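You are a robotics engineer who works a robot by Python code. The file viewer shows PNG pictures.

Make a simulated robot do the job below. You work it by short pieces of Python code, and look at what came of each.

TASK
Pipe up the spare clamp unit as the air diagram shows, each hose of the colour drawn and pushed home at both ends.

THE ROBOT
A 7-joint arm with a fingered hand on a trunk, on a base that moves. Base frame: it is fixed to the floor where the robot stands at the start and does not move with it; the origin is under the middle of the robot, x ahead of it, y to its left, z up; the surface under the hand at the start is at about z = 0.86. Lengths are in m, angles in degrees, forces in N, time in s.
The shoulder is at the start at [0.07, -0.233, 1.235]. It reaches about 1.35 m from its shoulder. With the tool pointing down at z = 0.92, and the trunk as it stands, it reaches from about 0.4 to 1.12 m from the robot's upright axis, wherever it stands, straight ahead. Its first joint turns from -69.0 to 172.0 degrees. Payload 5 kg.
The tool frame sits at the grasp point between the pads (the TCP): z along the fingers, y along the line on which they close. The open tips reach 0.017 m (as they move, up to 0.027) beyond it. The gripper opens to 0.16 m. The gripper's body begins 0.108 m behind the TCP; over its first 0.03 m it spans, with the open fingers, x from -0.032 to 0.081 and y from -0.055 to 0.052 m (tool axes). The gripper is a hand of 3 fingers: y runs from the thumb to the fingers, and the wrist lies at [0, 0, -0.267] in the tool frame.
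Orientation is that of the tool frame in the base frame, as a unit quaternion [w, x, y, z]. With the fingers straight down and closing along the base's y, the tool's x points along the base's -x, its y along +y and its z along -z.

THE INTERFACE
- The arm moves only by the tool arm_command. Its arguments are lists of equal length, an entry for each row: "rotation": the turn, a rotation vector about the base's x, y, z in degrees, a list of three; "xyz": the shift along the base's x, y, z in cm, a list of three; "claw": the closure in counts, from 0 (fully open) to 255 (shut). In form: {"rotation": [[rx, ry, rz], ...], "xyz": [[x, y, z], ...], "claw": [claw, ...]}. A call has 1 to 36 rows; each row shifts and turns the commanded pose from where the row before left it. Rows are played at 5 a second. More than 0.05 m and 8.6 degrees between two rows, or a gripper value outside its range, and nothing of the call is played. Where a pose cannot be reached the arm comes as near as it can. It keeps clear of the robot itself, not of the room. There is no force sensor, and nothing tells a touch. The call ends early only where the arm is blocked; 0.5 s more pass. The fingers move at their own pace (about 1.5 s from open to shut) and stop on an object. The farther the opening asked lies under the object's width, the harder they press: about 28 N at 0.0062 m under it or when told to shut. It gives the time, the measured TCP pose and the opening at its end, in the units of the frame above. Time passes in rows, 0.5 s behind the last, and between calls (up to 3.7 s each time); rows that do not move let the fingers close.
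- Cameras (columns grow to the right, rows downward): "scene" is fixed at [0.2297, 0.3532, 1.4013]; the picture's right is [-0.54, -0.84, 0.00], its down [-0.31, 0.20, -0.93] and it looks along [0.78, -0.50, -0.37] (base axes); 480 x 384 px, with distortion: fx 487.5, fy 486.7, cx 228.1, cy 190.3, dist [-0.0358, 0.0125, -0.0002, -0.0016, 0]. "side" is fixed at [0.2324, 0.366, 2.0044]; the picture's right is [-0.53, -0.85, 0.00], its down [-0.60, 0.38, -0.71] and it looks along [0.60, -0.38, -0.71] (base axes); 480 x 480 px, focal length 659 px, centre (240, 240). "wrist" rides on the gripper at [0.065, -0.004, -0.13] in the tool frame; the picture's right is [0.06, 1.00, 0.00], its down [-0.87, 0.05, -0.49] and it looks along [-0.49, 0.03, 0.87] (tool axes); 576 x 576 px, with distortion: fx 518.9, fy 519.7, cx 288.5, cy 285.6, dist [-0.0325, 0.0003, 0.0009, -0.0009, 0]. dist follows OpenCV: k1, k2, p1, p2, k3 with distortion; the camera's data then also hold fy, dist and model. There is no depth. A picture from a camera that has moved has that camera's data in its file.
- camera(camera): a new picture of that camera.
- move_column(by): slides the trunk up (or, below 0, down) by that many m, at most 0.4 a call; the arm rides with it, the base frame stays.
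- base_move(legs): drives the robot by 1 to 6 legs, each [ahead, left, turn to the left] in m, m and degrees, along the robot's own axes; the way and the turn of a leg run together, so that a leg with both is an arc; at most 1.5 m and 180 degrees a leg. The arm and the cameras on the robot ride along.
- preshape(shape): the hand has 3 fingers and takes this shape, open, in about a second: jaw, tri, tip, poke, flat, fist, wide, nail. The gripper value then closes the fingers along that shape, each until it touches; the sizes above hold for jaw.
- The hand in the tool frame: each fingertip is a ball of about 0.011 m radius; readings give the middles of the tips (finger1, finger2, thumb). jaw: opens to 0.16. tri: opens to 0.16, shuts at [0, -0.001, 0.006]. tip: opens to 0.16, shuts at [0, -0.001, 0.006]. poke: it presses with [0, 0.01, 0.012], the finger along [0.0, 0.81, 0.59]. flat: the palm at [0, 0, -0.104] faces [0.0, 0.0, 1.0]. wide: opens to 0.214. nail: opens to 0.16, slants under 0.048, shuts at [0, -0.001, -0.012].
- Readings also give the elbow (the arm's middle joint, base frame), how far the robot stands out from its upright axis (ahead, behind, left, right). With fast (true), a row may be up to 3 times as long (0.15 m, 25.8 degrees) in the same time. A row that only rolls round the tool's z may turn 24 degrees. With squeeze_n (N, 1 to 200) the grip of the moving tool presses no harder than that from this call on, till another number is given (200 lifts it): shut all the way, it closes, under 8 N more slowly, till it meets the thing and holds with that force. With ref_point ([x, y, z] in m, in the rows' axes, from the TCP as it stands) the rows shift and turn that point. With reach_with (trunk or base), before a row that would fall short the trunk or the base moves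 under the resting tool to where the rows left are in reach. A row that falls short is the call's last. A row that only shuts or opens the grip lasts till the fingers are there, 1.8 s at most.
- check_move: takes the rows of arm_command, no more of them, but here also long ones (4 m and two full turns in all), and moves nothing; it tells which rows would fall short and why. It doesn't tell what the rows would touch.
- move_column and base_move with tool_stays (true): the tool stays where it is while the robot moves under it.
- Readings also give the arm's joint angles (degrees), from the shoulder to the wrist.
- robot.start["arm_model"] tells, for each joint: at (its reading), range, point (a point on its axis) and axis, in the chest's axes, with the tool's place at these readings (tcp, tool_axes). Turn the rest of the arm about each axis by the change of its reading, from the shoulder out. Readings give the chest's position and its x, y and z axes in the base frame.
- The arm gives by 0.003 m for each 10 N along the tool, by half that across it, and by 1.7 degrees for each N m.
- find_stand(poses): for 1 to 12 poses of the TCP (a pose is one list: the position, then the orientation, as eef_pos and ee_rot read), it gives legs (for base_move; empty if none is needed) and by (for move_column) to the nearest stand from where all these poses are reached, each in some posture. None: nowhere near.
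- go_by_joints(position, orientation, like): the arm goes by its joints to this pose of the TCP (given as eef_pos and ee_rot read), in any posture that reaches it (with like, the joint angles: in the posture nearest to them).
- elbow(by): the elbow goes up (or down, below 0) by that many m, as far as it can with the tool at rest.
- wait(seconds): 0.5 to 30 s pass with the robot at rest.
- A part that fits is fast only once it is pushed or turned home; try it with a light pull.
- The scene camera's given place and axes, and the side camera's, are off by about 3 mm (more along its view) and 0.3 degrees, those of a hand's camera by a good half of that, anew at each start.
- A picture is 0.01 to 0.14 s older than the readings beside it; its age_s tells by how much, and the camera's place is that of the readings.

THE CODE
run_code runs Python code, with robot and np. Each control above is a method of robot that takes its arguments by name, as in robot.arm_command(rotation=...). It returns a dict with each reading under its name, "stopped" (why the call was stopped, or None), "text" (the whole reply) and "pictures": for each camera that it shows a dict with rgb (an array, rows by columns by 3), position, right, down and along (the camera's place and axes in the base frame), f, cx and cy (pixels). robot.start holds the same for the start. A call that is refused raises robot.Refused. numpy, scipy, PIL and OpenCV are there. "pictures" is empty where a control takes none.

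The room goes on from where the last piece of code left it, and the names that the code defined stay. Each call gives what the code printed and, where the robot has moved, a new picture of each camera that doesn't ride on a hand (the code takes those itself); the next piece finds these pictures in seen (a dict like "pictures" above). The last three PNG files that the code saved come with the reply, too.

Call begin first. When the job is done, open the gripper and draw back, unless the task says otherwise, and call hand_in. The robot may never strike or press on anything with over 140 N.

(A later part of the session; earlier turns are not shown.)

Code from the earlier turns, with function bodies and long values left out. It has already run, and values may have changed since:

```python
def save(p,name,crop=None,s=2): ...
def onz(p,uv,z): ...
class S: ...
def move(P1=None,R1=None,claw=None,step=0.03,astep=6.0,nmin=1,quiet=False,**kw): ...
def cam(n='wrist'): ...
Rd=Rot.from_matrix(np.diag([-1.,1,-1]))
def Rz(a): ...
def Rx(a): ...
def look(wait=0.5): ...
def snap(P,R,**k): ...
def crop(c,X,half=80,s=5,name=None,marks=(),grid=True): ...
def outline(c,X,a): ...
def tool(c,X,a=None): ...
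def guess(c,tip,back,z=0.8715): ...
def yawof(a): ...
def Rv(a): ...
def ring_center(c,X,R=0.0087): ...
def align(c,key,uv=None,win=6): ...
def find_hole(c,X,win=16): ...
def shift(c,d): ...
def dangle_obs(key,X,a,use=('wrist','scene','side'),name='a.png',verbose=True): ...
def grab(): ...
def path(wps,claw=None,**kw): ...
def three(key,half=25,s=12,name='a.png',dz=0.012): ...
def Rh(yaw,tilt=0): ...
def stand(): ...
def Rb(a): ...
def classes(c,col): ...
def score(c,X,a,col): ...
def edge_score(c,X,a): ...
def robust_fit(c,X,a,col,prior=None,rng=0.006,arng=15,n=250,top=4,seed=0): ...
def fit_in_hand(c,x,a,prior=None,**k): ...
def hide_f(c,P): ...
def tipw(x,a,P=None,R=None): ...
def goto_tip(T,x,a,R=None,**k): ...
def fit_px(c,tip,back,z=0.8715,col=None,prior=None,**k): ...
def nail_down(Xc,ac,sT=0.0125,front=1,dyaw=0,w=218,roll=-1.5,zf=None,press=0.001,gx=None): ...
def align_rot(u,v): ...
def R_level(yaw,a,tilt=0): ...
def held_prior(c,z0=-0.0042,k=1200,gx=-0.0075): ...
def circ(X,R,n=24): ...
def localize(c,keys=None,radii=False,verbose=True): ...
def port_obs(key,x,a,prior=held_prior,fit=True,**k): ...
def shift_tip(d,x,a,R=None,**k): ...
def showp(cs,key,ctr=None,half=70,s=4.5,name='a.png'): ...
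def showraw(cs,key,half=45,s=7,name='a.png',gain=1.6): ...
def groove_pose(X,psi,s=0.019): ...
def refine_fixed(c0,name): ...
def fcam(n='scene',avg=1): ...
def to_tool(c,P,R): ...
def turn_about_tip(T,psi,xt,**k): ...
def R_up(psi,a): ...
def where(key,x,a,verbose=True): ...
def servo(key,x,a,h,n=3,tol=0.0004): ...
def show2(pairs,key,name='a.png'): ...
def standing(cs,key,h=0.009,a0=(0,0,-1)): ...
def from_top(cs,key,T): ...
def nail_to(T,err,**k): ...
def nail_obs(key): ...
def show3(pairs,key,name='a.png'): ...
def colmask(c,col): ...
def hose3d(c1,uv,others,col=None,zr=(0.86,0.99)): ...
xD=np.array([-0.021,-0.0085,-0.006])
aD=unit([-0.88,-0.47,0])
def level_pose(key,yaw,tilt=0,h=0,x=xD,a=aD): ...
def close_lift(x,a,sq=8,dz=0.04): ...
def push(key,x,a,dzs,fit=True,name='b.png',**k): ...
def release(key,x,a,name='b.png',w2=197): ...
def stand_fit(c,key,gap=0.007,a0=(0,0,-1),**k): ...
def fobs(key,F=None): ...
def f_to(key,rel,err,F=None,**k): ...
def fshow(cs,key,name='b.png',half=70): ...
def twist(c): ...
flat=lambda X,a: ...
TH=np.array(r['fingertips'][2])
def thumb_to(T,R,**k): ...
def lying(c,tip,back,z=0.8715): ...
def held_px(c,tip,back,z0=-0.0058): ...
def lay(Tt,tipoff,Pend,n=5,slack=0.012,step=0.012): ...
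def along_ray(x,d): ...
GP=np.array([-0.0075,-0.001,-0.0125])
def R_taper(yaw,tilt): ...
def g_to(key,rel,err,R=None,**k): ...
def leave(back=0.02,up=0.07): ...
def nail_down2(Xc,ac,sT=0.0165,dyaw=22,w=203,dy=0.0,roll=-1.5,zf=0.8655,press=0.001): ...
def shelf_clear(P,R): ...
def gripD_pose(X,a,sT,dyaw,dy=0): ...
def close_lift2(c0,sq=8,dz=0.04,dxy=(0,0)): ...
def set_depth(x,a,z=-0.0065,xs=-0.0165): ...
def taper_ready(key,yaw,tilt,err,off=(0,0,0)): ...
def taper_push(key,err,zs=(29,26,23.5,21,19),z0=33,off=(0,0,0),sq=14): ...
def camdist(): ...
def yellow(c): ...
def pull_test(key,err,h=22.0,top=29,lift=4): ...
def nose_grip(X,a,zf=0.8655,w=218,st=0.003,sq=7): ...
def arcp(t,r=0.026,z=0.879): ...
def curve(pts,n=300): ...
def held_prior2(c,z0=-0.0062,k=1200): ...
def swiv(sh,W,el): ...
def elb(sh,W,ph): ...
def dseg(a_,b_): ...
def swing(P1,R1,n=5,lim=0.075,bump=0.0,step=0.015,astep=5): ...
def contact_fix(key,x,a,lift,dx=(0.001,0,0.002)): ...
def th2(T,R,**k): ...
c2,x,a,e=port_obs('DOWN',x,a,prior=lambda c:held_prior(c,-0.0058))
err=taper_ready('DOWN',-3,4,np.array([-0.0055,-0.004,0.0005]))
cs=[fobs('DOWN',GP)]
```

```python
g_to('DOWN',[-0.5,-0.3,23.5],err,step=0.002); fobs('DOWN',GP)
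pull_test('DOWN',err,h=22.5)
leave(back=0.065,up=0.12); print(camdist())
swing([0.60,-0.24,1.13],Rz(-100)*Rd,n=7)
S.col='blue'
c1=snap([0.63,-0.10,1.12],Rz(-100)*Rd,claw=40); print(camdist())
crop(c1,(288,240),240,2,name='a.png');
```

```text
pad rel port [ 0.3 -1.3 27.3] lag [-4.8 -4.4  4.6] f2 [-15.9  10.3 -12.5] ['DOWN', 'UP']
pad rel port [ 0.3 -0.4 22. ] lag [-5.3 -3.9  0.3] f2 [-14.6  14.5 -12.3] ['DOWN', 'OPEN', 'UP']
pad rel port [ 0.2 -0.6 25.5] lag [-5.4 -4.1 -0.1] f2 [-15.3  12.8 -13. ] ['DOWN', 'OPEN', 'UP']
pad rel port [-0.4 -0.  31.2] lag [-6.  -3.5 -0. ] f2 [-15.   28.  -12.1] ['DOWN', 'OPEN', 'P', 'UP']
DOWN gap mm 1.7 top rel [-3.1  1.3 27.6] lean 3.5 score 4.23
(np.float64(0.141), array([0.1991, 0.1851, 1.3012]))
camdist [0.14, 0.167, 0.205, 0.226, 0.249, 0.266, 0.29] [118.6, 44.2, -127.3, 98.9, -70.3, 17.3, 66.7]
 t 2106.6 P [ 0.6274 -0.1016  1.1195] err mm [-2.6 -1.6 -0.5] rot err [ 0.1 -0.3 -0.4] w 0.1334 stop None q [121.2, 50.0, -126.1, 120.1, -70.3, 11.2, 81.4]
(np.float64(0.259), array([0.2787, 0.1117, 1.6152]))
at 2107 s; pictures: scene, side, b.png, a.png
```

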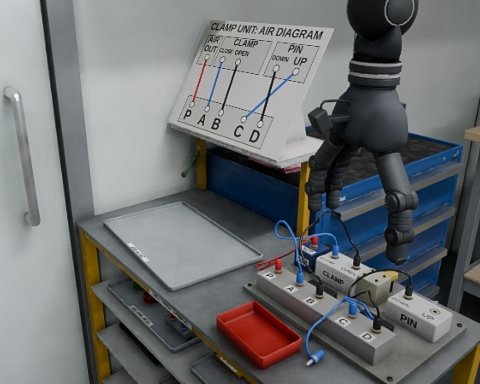

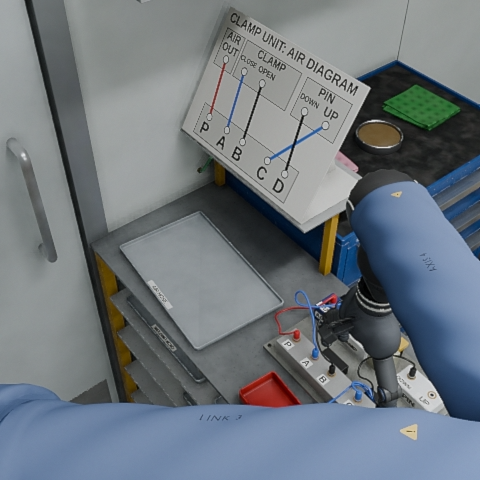

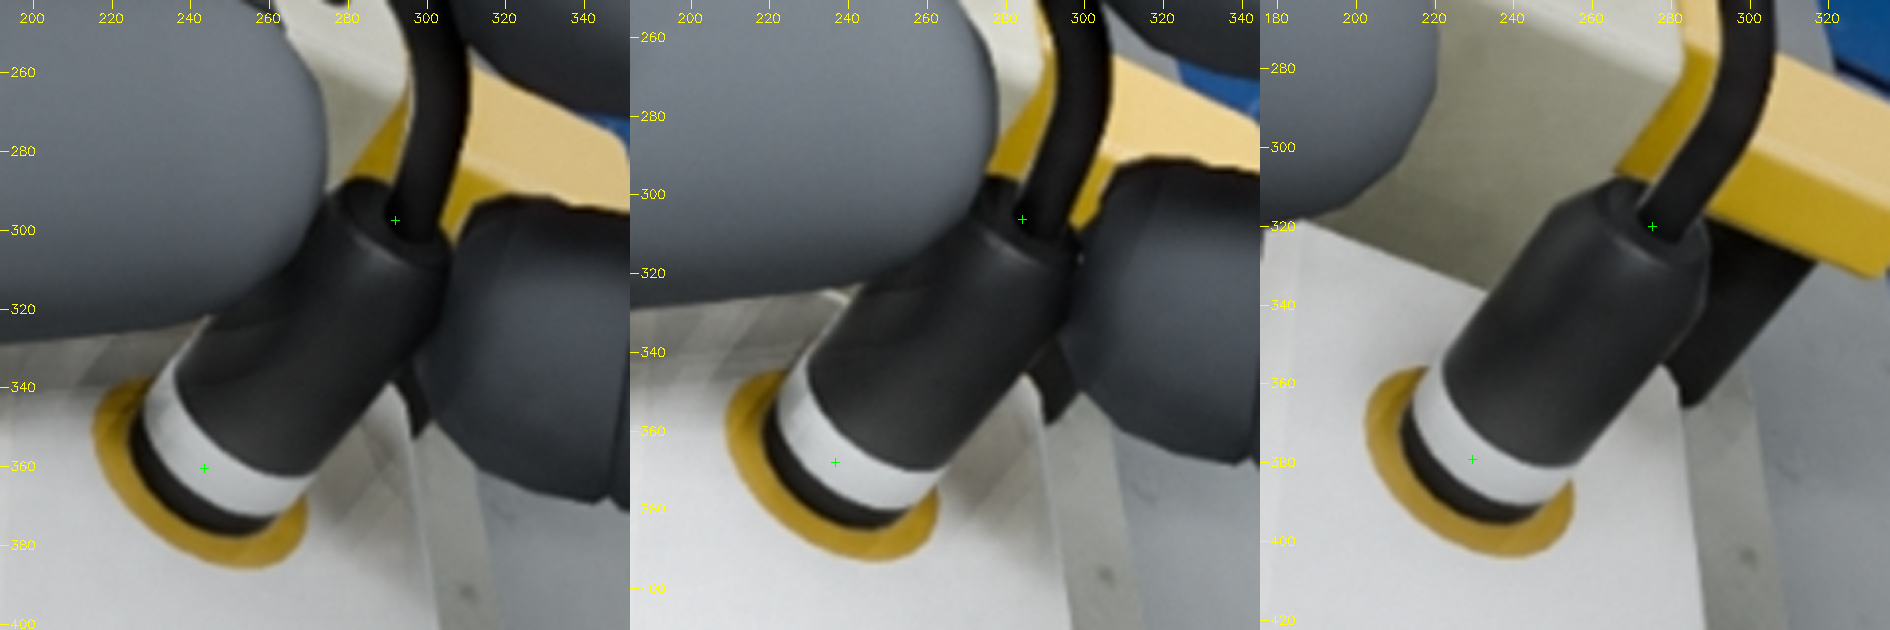

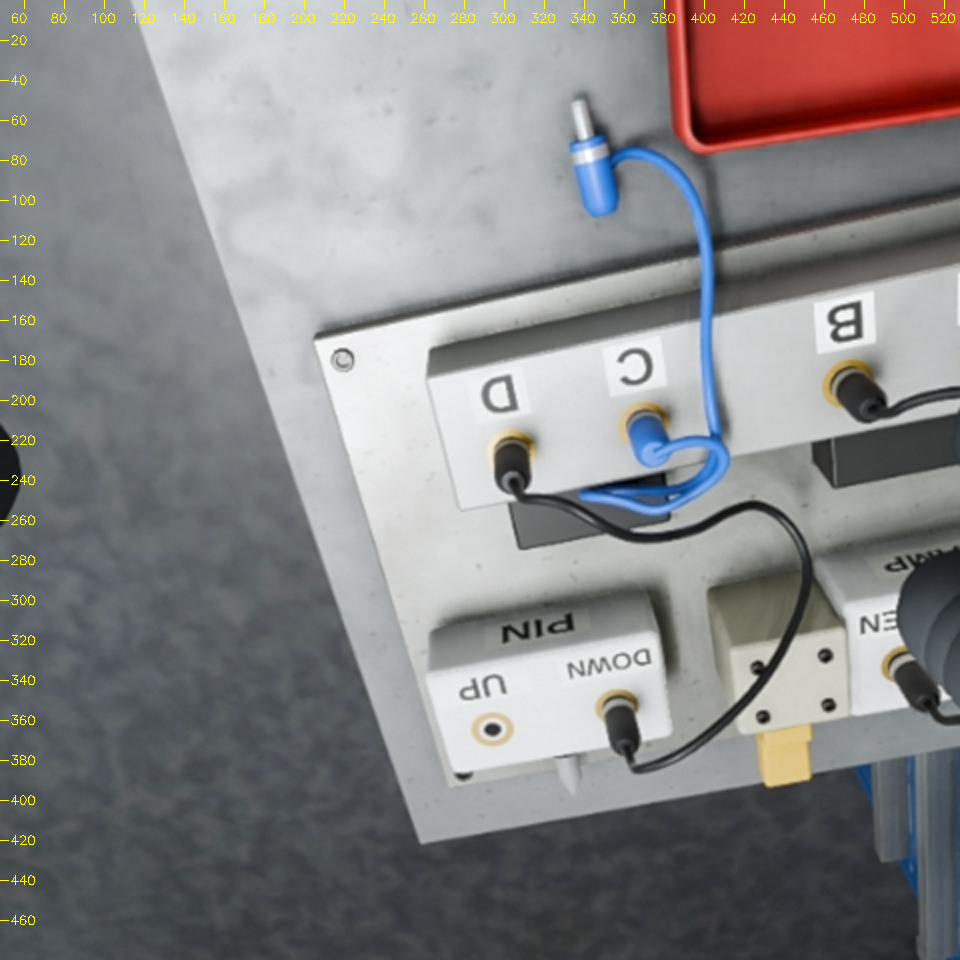

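```python
move([0.62,-0.06,1.06],Rz(-10)*Rd,quiet=True)
robot.preshape(shape='jaw'); S.claw=0
c2=snap([0.63,-0.06,0.975],Rz(80)*Rd,quiet=True); print(camdist())
crop(c2,[0.665,-0.085,0.87],130,3.4,name='a.png');
```

```text
(np.float64(0.232), array([0.271 , 0.087 , 1.5133]))
at 2116 s; pictures: scene, side, a.png
```

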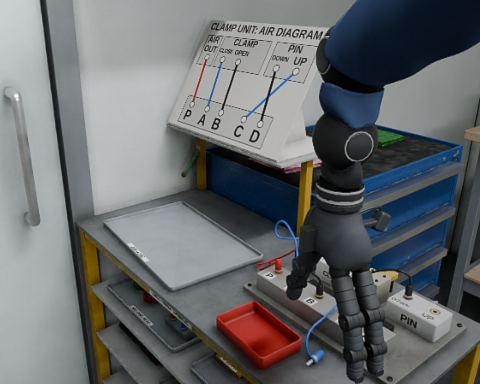

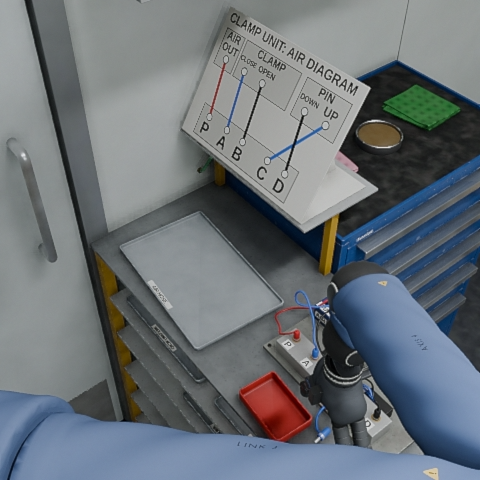

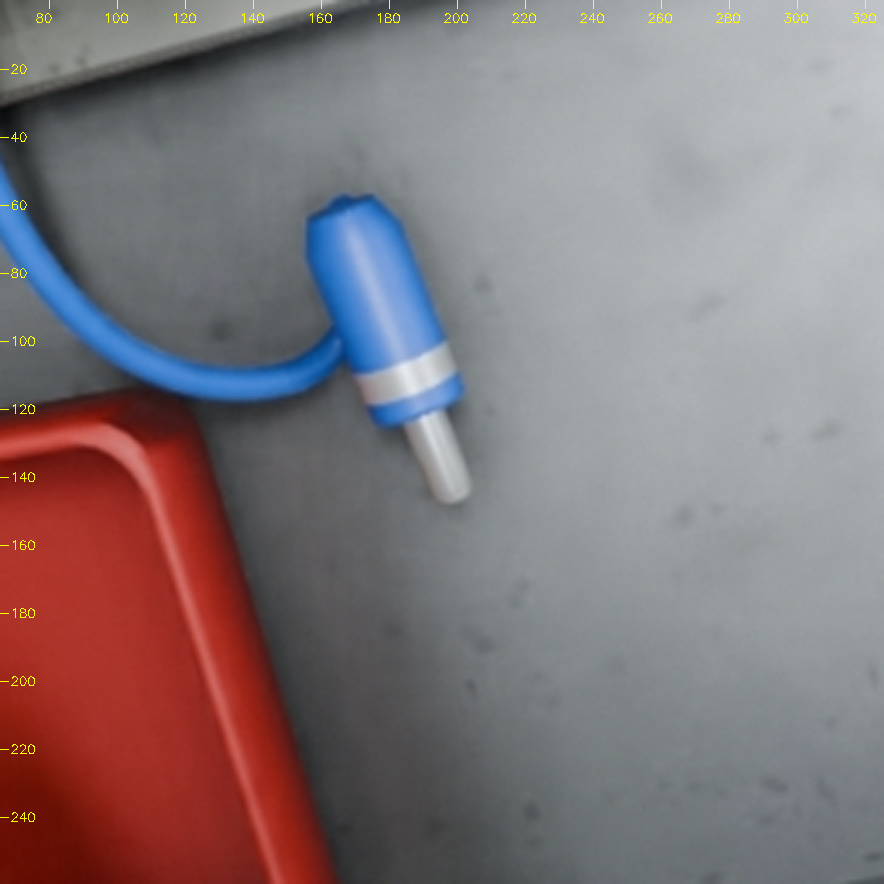

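```python
print('TH',TH,'xD',xD,aD)
c2=look()
X,a=lying(c2,(198,145),(167,60),z=0.8665); print(X,a,yawof(a))
save(c2,'a.png',s=1.6)
save(cam('side'),'b.png',s=2)
```

```text
TH [-0.0003 -0.093   0.0046] xD [-0.021  -0.0085 -0.006 ] [-0.8821 -0.4711  0.    ]
plug [ 0.6692 -0.084   0.8665] [-0.164   0.9825 -0.0886] yaw 99.5 score 5.23
[ 0.6694 -0.0838  0.8665] [-0.1647  0.9863  0.    ] 99.47894644764436
at 2117 s; pictures: scene, side, a.png, b.png
```

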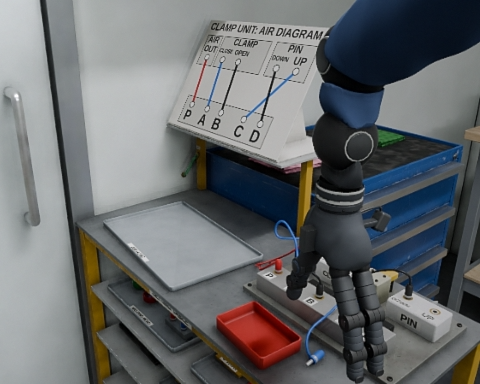

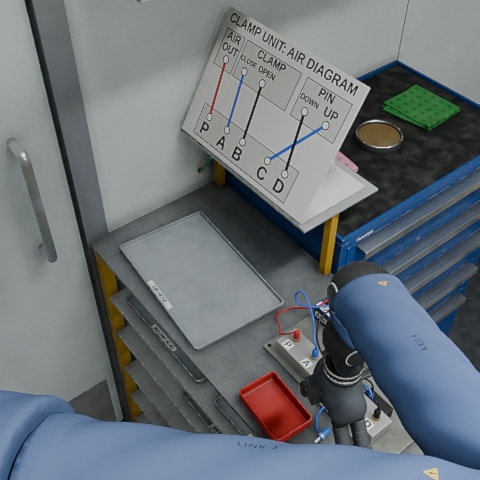

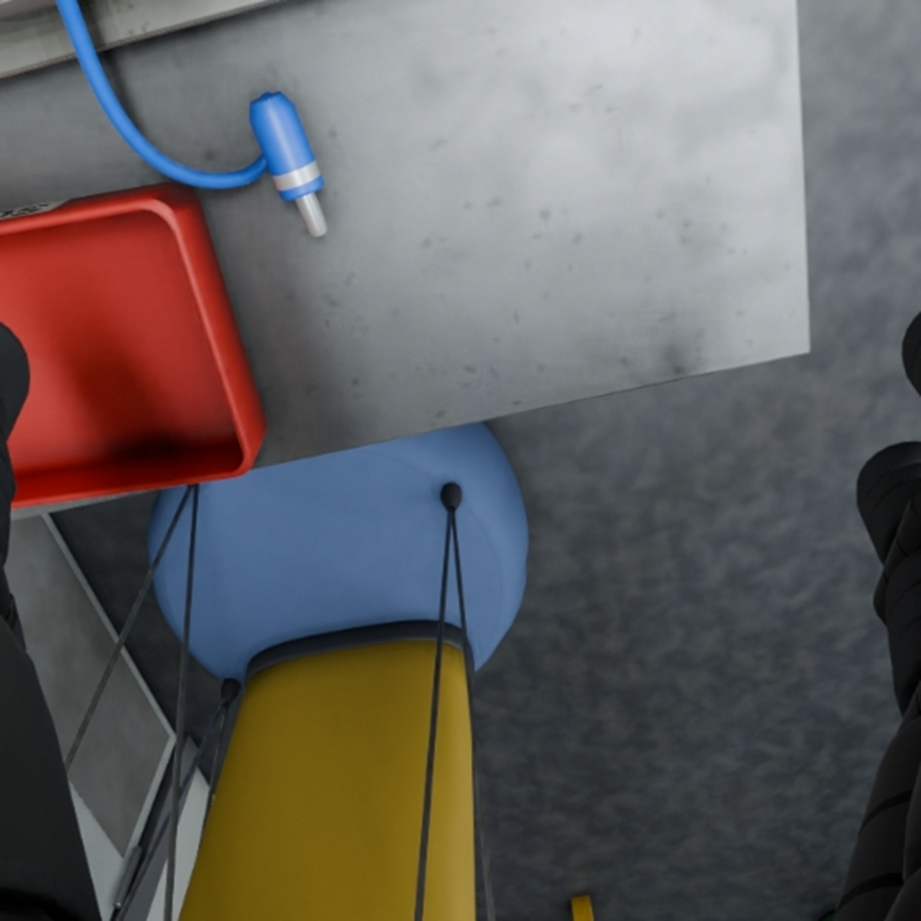

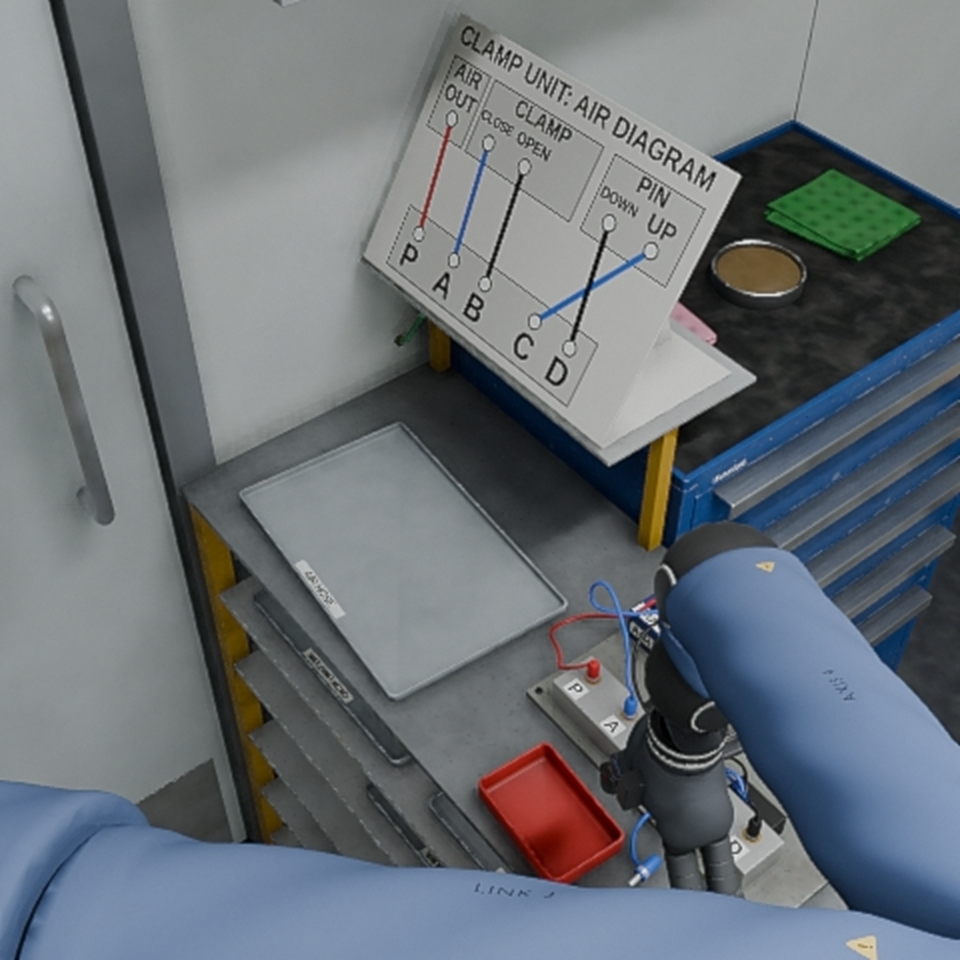

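```python
for uv in [(165,102),(150,111),(130,113),(110,107),(90,93),(72,72),(55,35),(42,0)]:
    print(uv,onz(c2,uv,0.864),onz(c2,uv,0.872))
for uv in [(120,122),(135,180),(165,265),(150,295),(100,116)]:
    print('tray',uv,onz(c2,uv,0.885),onz(c2,uv,0.861))
print(S.P,S.R.as_euler('zyx',degrees=True),S.last['joint angles'])
R=Rz(80)*Rd*Rx(-10)
print(R.apply(TH),R.apply([0.015,0.091,0.006]),R.apply([0,0,1]))
T=np.array([0.683,-0.073,0.8735])
ring=np.array([T+0.011*np.array([np.cos(t),np.sin(t),0]) for t in np.linspace(0,2*np.pi,30)])
crop(c2,(170,130),110,4,name='a.png',marks=[ring]+outline(c2,X,a));
```

```text
(165, 102) [ 0.6789 -0.0924  0.864 ] [ 0.677  -0.0936  0.872 ]
(150, 111) [ 0.6866 -0.0895  0.864 ] [ 0.6843 -0.0907  0.872 ]
(130, 113) [ 0.6957 -0.0898  0.864 ] [ 0.6932 -0.091   0.872 ]
(110, 107) [ 0.704  -0.0935  0.864 ] [ 0.7012 -0.0946  0.872 ]
(90, 93) [ 0.7111 -0.1005  0.864 ] [ 0.7081 -0.1014  0.872 ]
(72, 72) [ 0.7163 -0.11    0.864 ] [ 0.7131 -0.1106  0.872 ]
(55, 35) [ 0.7189 -0.1253  0.864 ] [ 0.7156 -0.1253  0.872 ]
(42, 0) [ 0.7199 -0.1387  0.864 ] [ 0.7166 -0.1384  0.872 ]
tray (120, 122) [ 0.6942 -0.0901  0.885 ] [ 0.7023 -0.0859  0.861 ]
tray (135, 180) [ 0.6945 -0.065   0.885 ] [ 0.7027 -0.0582  0.861 ]
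tray (165, 265) [ 0.6913 -0.0225  0.885 ] [ 0.6991 -0.011   0.861 ]
tray (150, 295) [ 0.7025 -0.0072  0.885 ] [0.7116 0.006  0.861 ]
tray (100, 116) [ 0.7018 -0.0935  0.885 ] [ 0.7107 -0.0897  0.861 ]
[ 0.63  -0.06   0.975] [100.   0. 180.] [104.3, 51.6, -123.7, 121.0, -66.6, -3.7, -98.1]
[ 0.0895 -0.0155 -0.0207] [-0.0919  0.001   0.0099] [-0.171   0.0302 -0.9848]
at 2117 s; pictures: a.png
```

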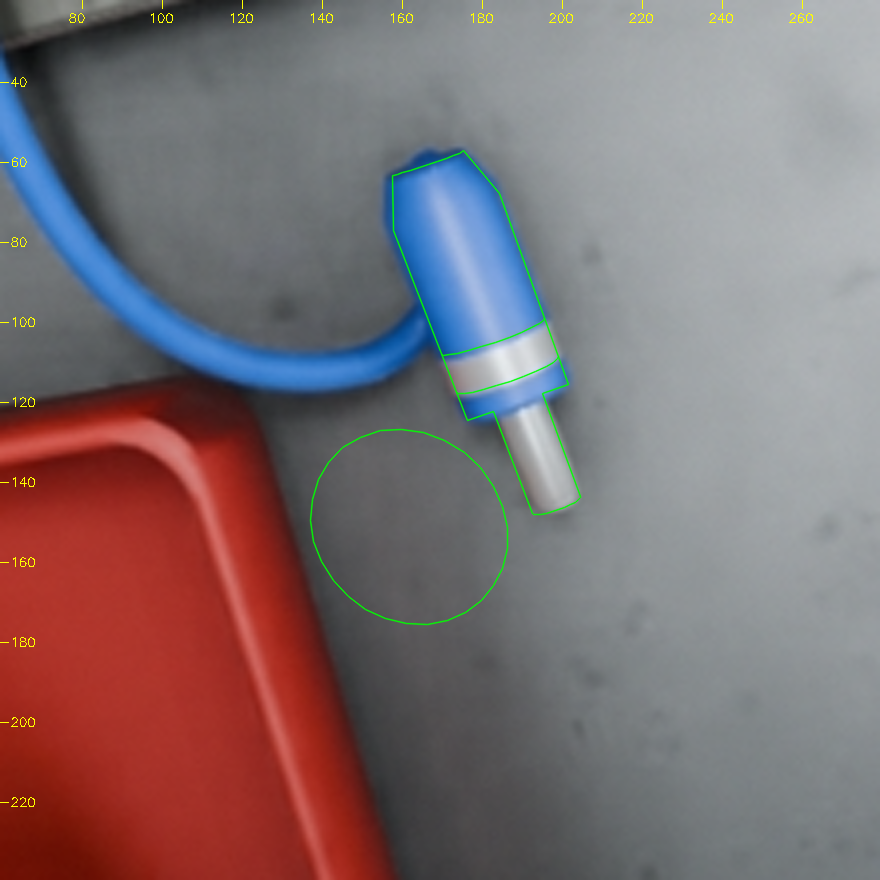

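```python
R=Rz(80)*Rd*Rx(-10)
thumb_to([0.683,-0.074,0.93],R,quiet=True)
thumb_to([0.683,-0.074,0.895],R,step=0.01,quiet=True); c0=look(); print('thumb',c0['P']+c0['R'].apply(c0['tips'][2]))
save(c0,'a.png',s=1.6)
```

```text
thumb [ 0.6802 -0.0754  0.8952]
at 2120 s; pictures: scene, side, a.png
```

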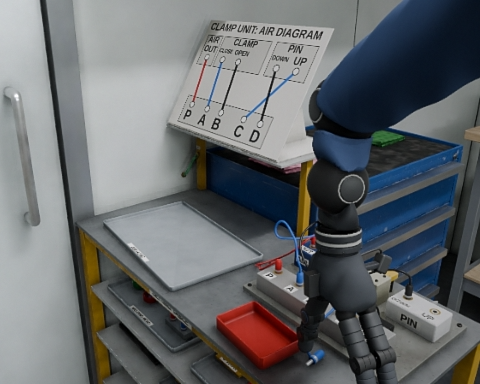

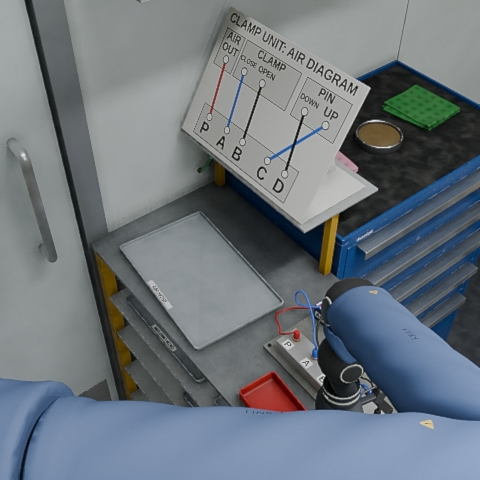

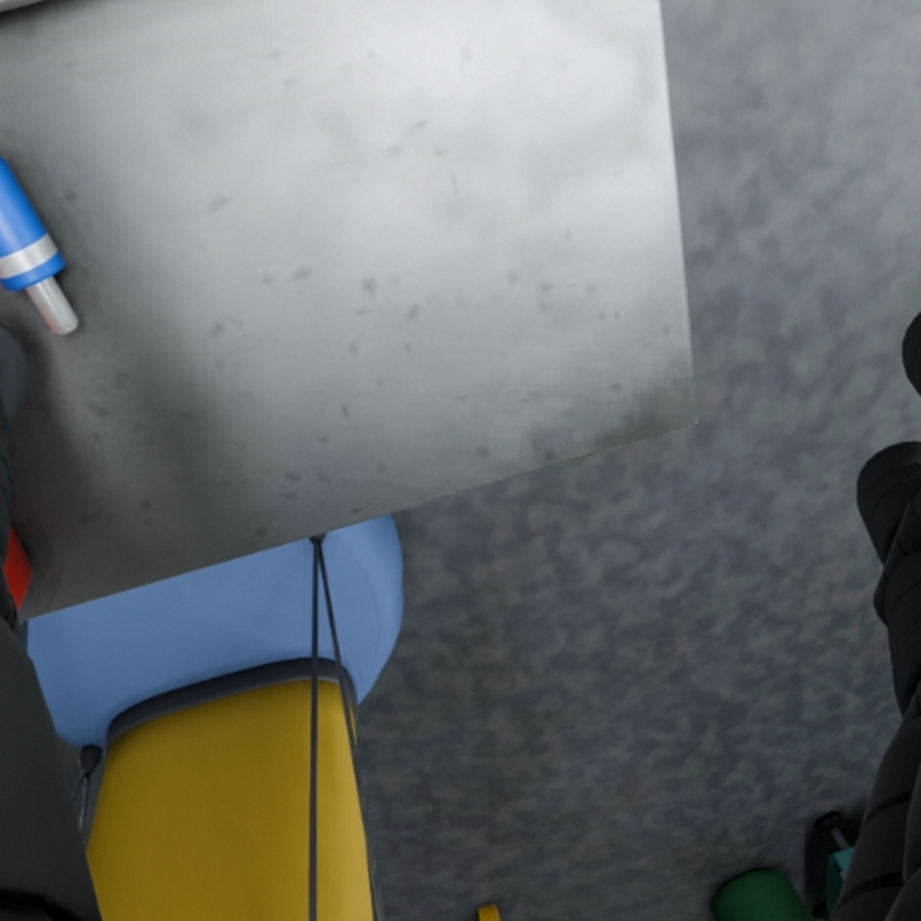

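```python
thumb_to([0.6865,-0.075,0.895],R,quiet=True)
thumb_to([0.6865,-0.075,0.874],R,step=0.006,quiet=True); c0=look(); print('thumb',c0['P']+c0['R'].apply(c0['tips'][2]))
thumb_to([0.678,-0.082,0.874],R,step=0.004,quiet=True); c1=look(); print('thumb',c1['P']+c1['R'].apply(c1['tips'][2]))
thumb_to([0.662,-0.084,0.874],R,step=0.004,quiet=True); c2=look(); print('thumb',c2['P']+c2['R'].apply(c2['tips'][2]))
s=fcam('scene')
save(np.hstack([crop(c,(120,200),120,2.5) for c in (c0,c1,c2)]),'a.png',s=1)
crop(s,[0.66,-0.09,0.87],60,6,name='b.png');
```

```text
thumb [ 0.6836 -0.0765  0.8743]
thumb [ 0.6735 -0.083   0.8738]
thumb [ 0.6591 -0.0857  0.874 ]
at 2126 s; pictures: scene, side, a.png, b.png
```

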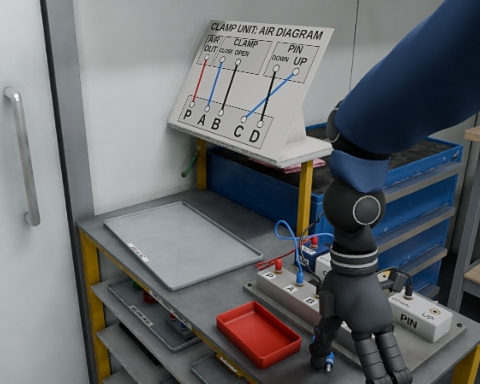

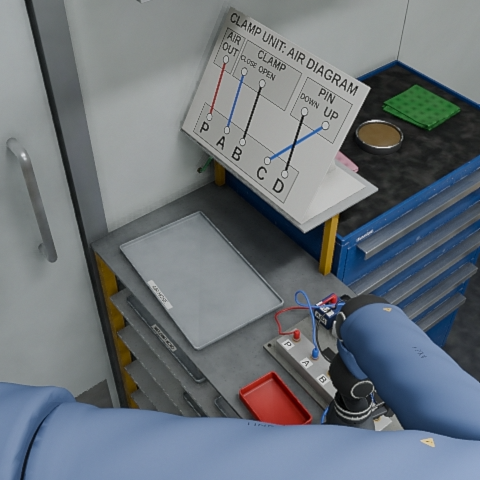

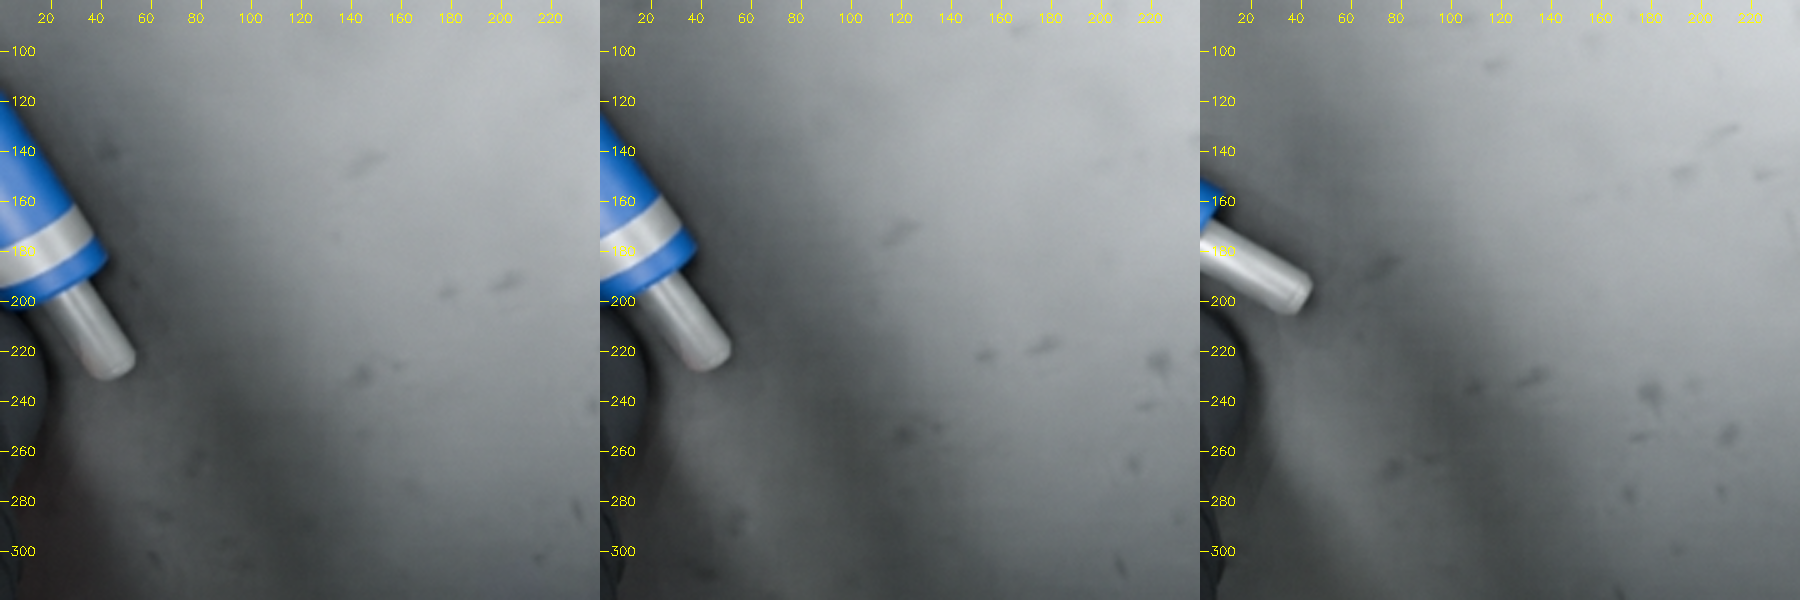

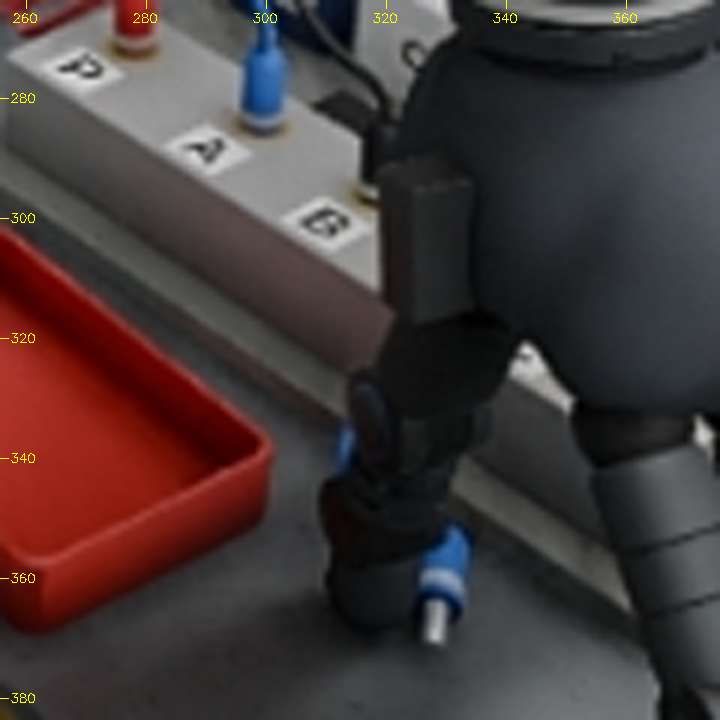

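```python
thumb_to([0.664,-0.082,0.90],R,step=0.006,quiet=True)
c2=snap([0.64,-0.085,0.965],Rz(80)*Rd,quiet=True)
save(c2,'a.png',s=1.6)
```

```text
at 2129 s; pictures: scene, side, a.png
```

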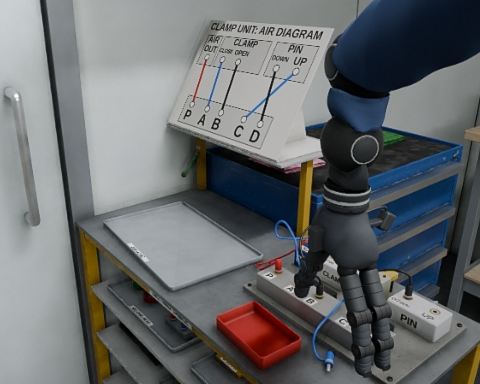

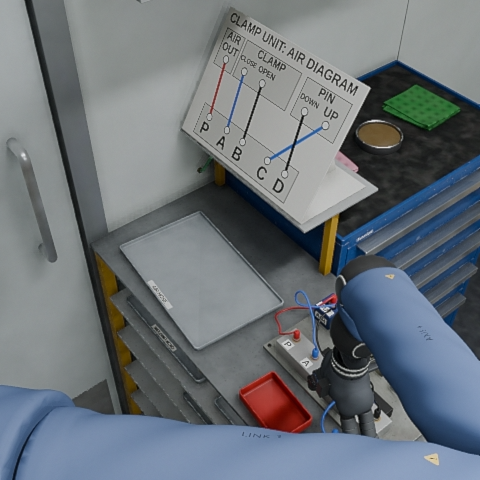

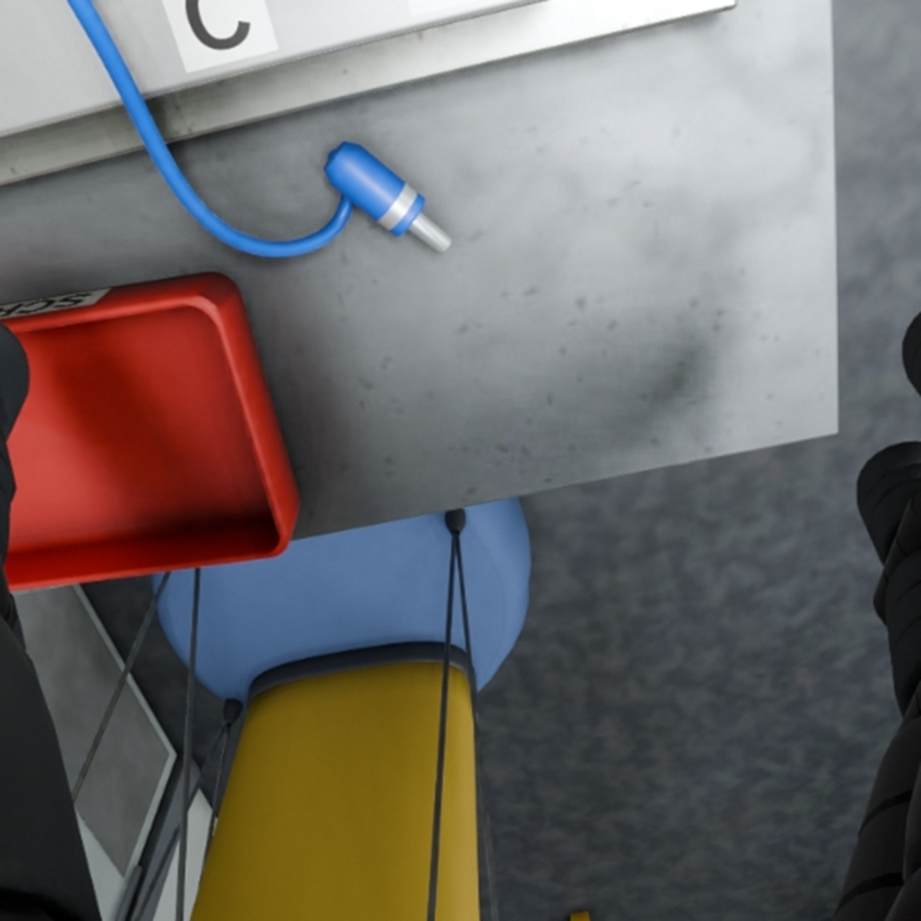

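```python
X,a=lying(c2,(279,154),(211,98),z=0.8665); print(X,a,yawof(a),'back',X-0.026*a)
for uv in [(216,127),(207,145),(190,154),(170,156),(150,150),(130,135),(110,110),(90,75),(70,38),(48,0)]:
    print(uv,onz(c2,uv,0.864),onz(c2,uv,0.872))
T=np.array([0.684,-0.112,0.8735])
ring=np.array([T+0.011*np.array([np.cos(t),np.sin(t),0]) for t in np.linspace(0,2*np.pi,30)])
crop(c2,(190,130),110,4,name='a.png',marks=[ring]+outline(c2,X,a));
s=fcam('scene'); crop(s,[0.66,-0.09,0.87],60,6,name='b.png');
```

```text
plug [ 0.6486 -0.0997  0.8666] [-0.6529  0.752  -0.0911] yaw 131.0 score 5.18
[ 0.6487 -0.0994  0.8665] [-0.6556  0.7551  0.    ] 130.96581446699577 back [ 0.6657 -0.119   0.8665]
(216, 127) [ 0.6658 -0.1053  0.864 ] [ 0.6645 -0.107   0.872 ]
(207, 145) [ 0.6712 -0.0981  0.864 ] [ 0.6697 -0.1     0.872 ]
(190, 154) [ 0.6795 -0.095   0.864 ] [ 0.6778 -0.097   0.872 ]
(170, 156) [ 0.6886 -0.0952  0.864 ] [ 0.6865 -0.0972  0.872 ]
(150, 150) [ 0.6968 -0.099   0.864 ] [ 0.6945 -0.1008  0.872 ]
(130, 135) [ 0.704  -0.1065  0.864 ] [ 0.7014 -0.1081  0.872 ]
(110, 110) [ 0.7098 -0.118   0.864 ] [ 0.707  -0.1192  0.872 ]
(90, 75) [ 0.7142 -0.1329  0.864 ] [ 0.7112 -0.1336  0.872 ]
(70, 38) [ 0.7181 -0.1477  0.864 ] [ 0.715  -0.1479  0.872 ]
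(48, 0) [ 0.7225 -0.1622  0.864 ] [ 0.7193 -0.1618  0.872 ]
at 2129 s; pictures: a.png, b.png
```

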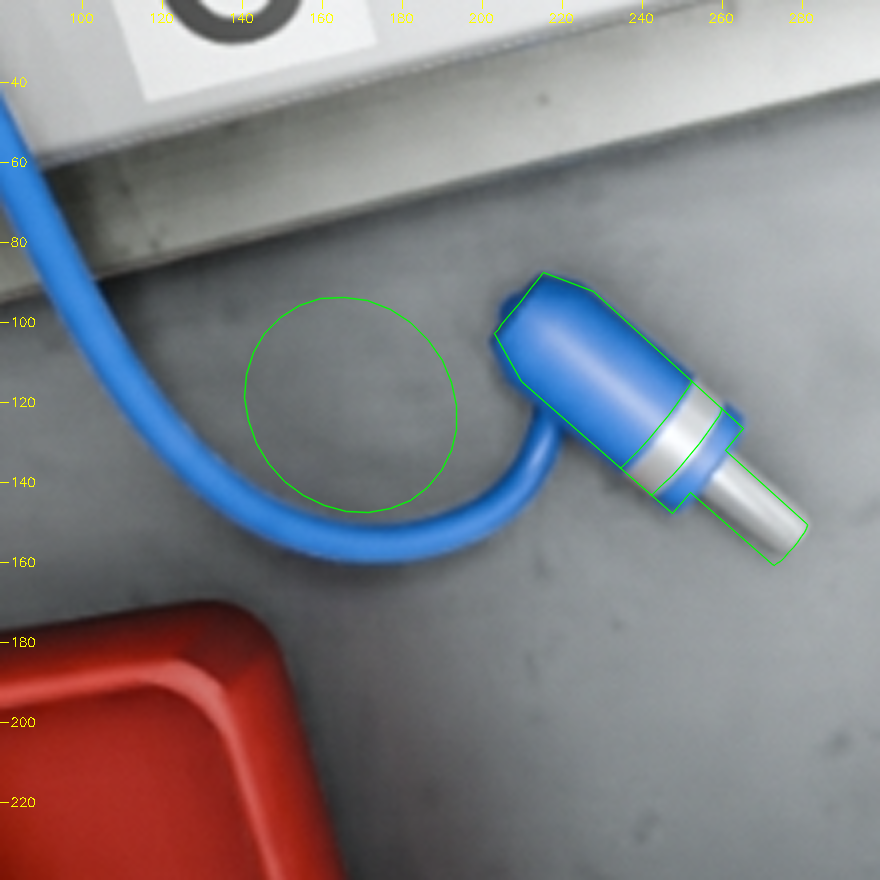

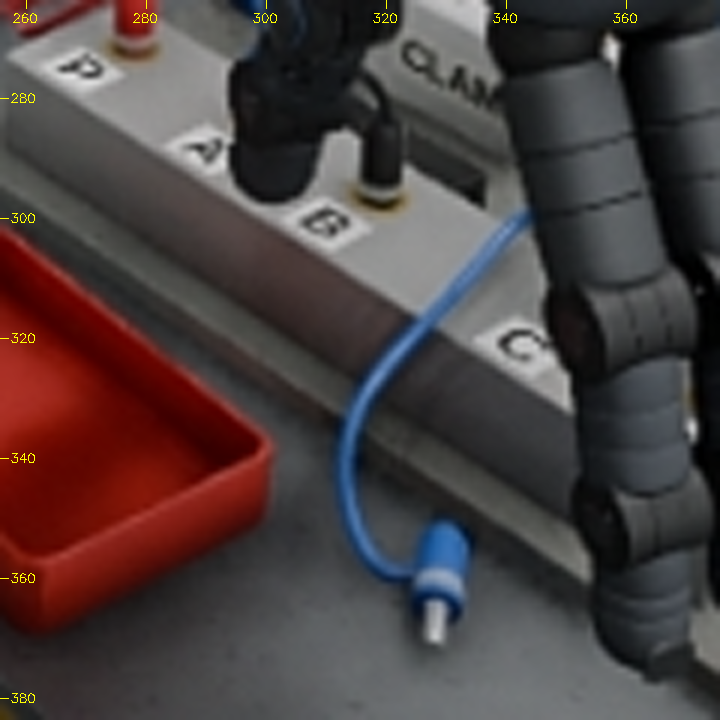

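```python
R=Rz(68)*Rd*Rx(-10)
E=np.array([0.003,0.0015,0])
thumb_to(np.array([0.682,-0.113,0.93])+E,R,quiet=True)
thumb_to(np.array([0.682,-0.113,0.89])+E,R,step=0.01,quiet=True); c0=look(); print('thumb',c0['P']+c0['R'].apply(c0['tips'][2]))
s0=fcam('scene')
thumb_to(np.array([0.682,-0.113,0.8735])+E,R,step=0.005,quiet=True); c0=look(); print('thumb',c0['P']+c0['R'].apply(c0['tips'][2]))
s1=fcam('scene')
thumb_to(np.array([0.660,-0.095,0.8735])+E,R,step=0.004,quiet=True); c1=look(); print('thumb',c1['P']+c1['R'].apply(c1['tips'][2]))
s2=fcam('scene')
save(np.hstack([crop(c,(120,160),120,2.5) for c in (c0,c1)]),'a.png',s=1)
save(np.hstack([crop(s,[0.66,-0.09,0.88],50,6) for s in (s0,s1,s2)]),'b.png',s=1)
```

```text
thumb [ 0.6812 -0.1131  0.8891]
thumb [ 0.6814 -0.1131  0.8727]
thumb [ 0.6591 -0.0944  0.8734]
at 2136 s; pictures: scene, side, a.png, b.png
```

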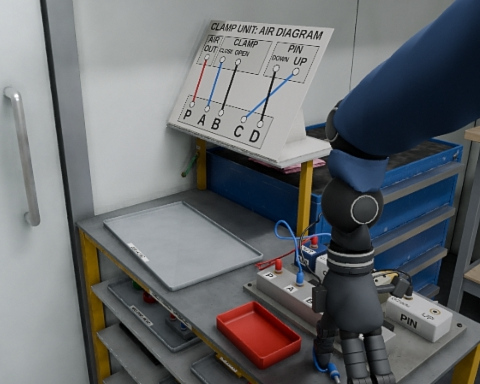

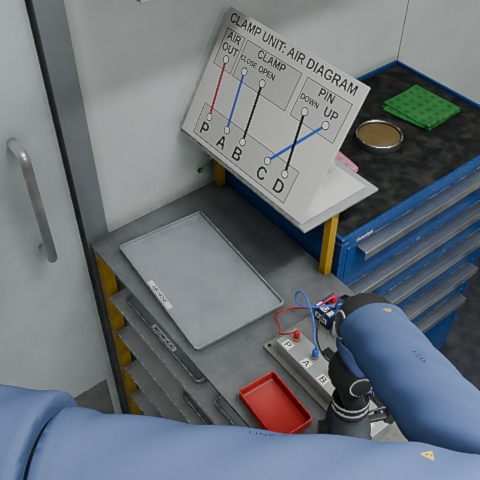

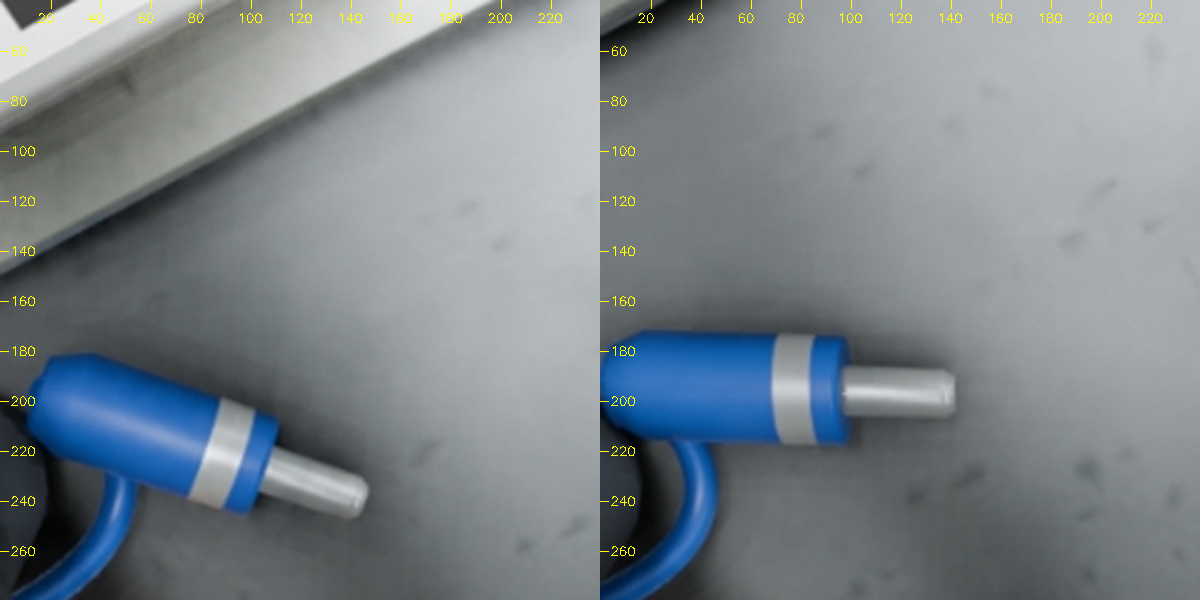

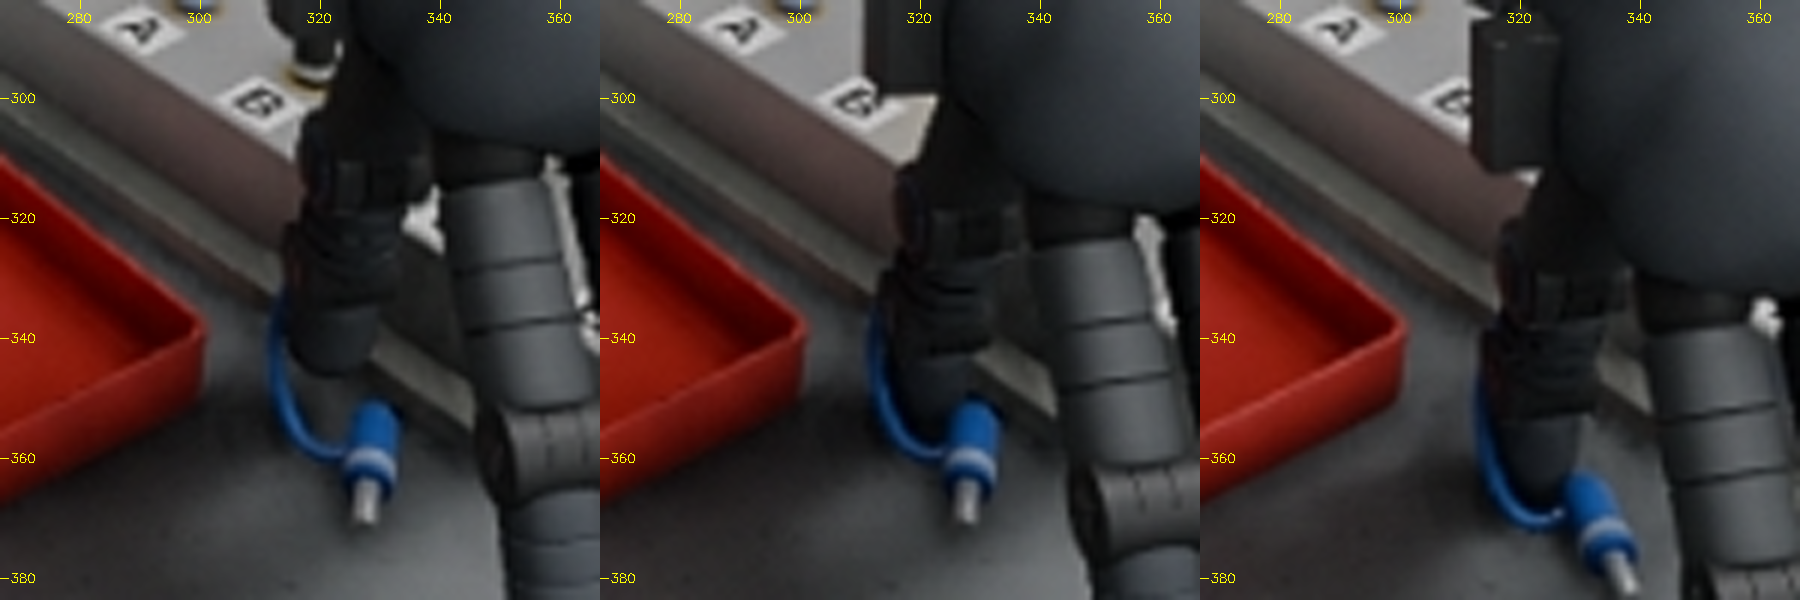

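```python
thumb_to(np.array([0.643,-0.079,0.8735])+E,R,step=0.004,quiet=True); c0=look(); s1=fcam('scene')
thumb_to(np.array([0.628,-0.068,0.8735])+E,R,step=0.004,quiet=True); c1=look(); print('thumb',c1['P']+c1['R'].apply(c1['tips'][2]))
s2=fcam('scene')
save(np.hstack([crop(c,(120,200),120,2.5) for c in (c0,c1)]),'a.png',s=1)
save(np.hstack([crop(s,[0.66,-0.09,0.88],50,6) for s in (s1,s2)]),'b.png',s=1)
```

```text
thumb [ 0.6258 -0.0662  0.8731]
at 2140 s; pictures: scene, side, a.png, b.png
```

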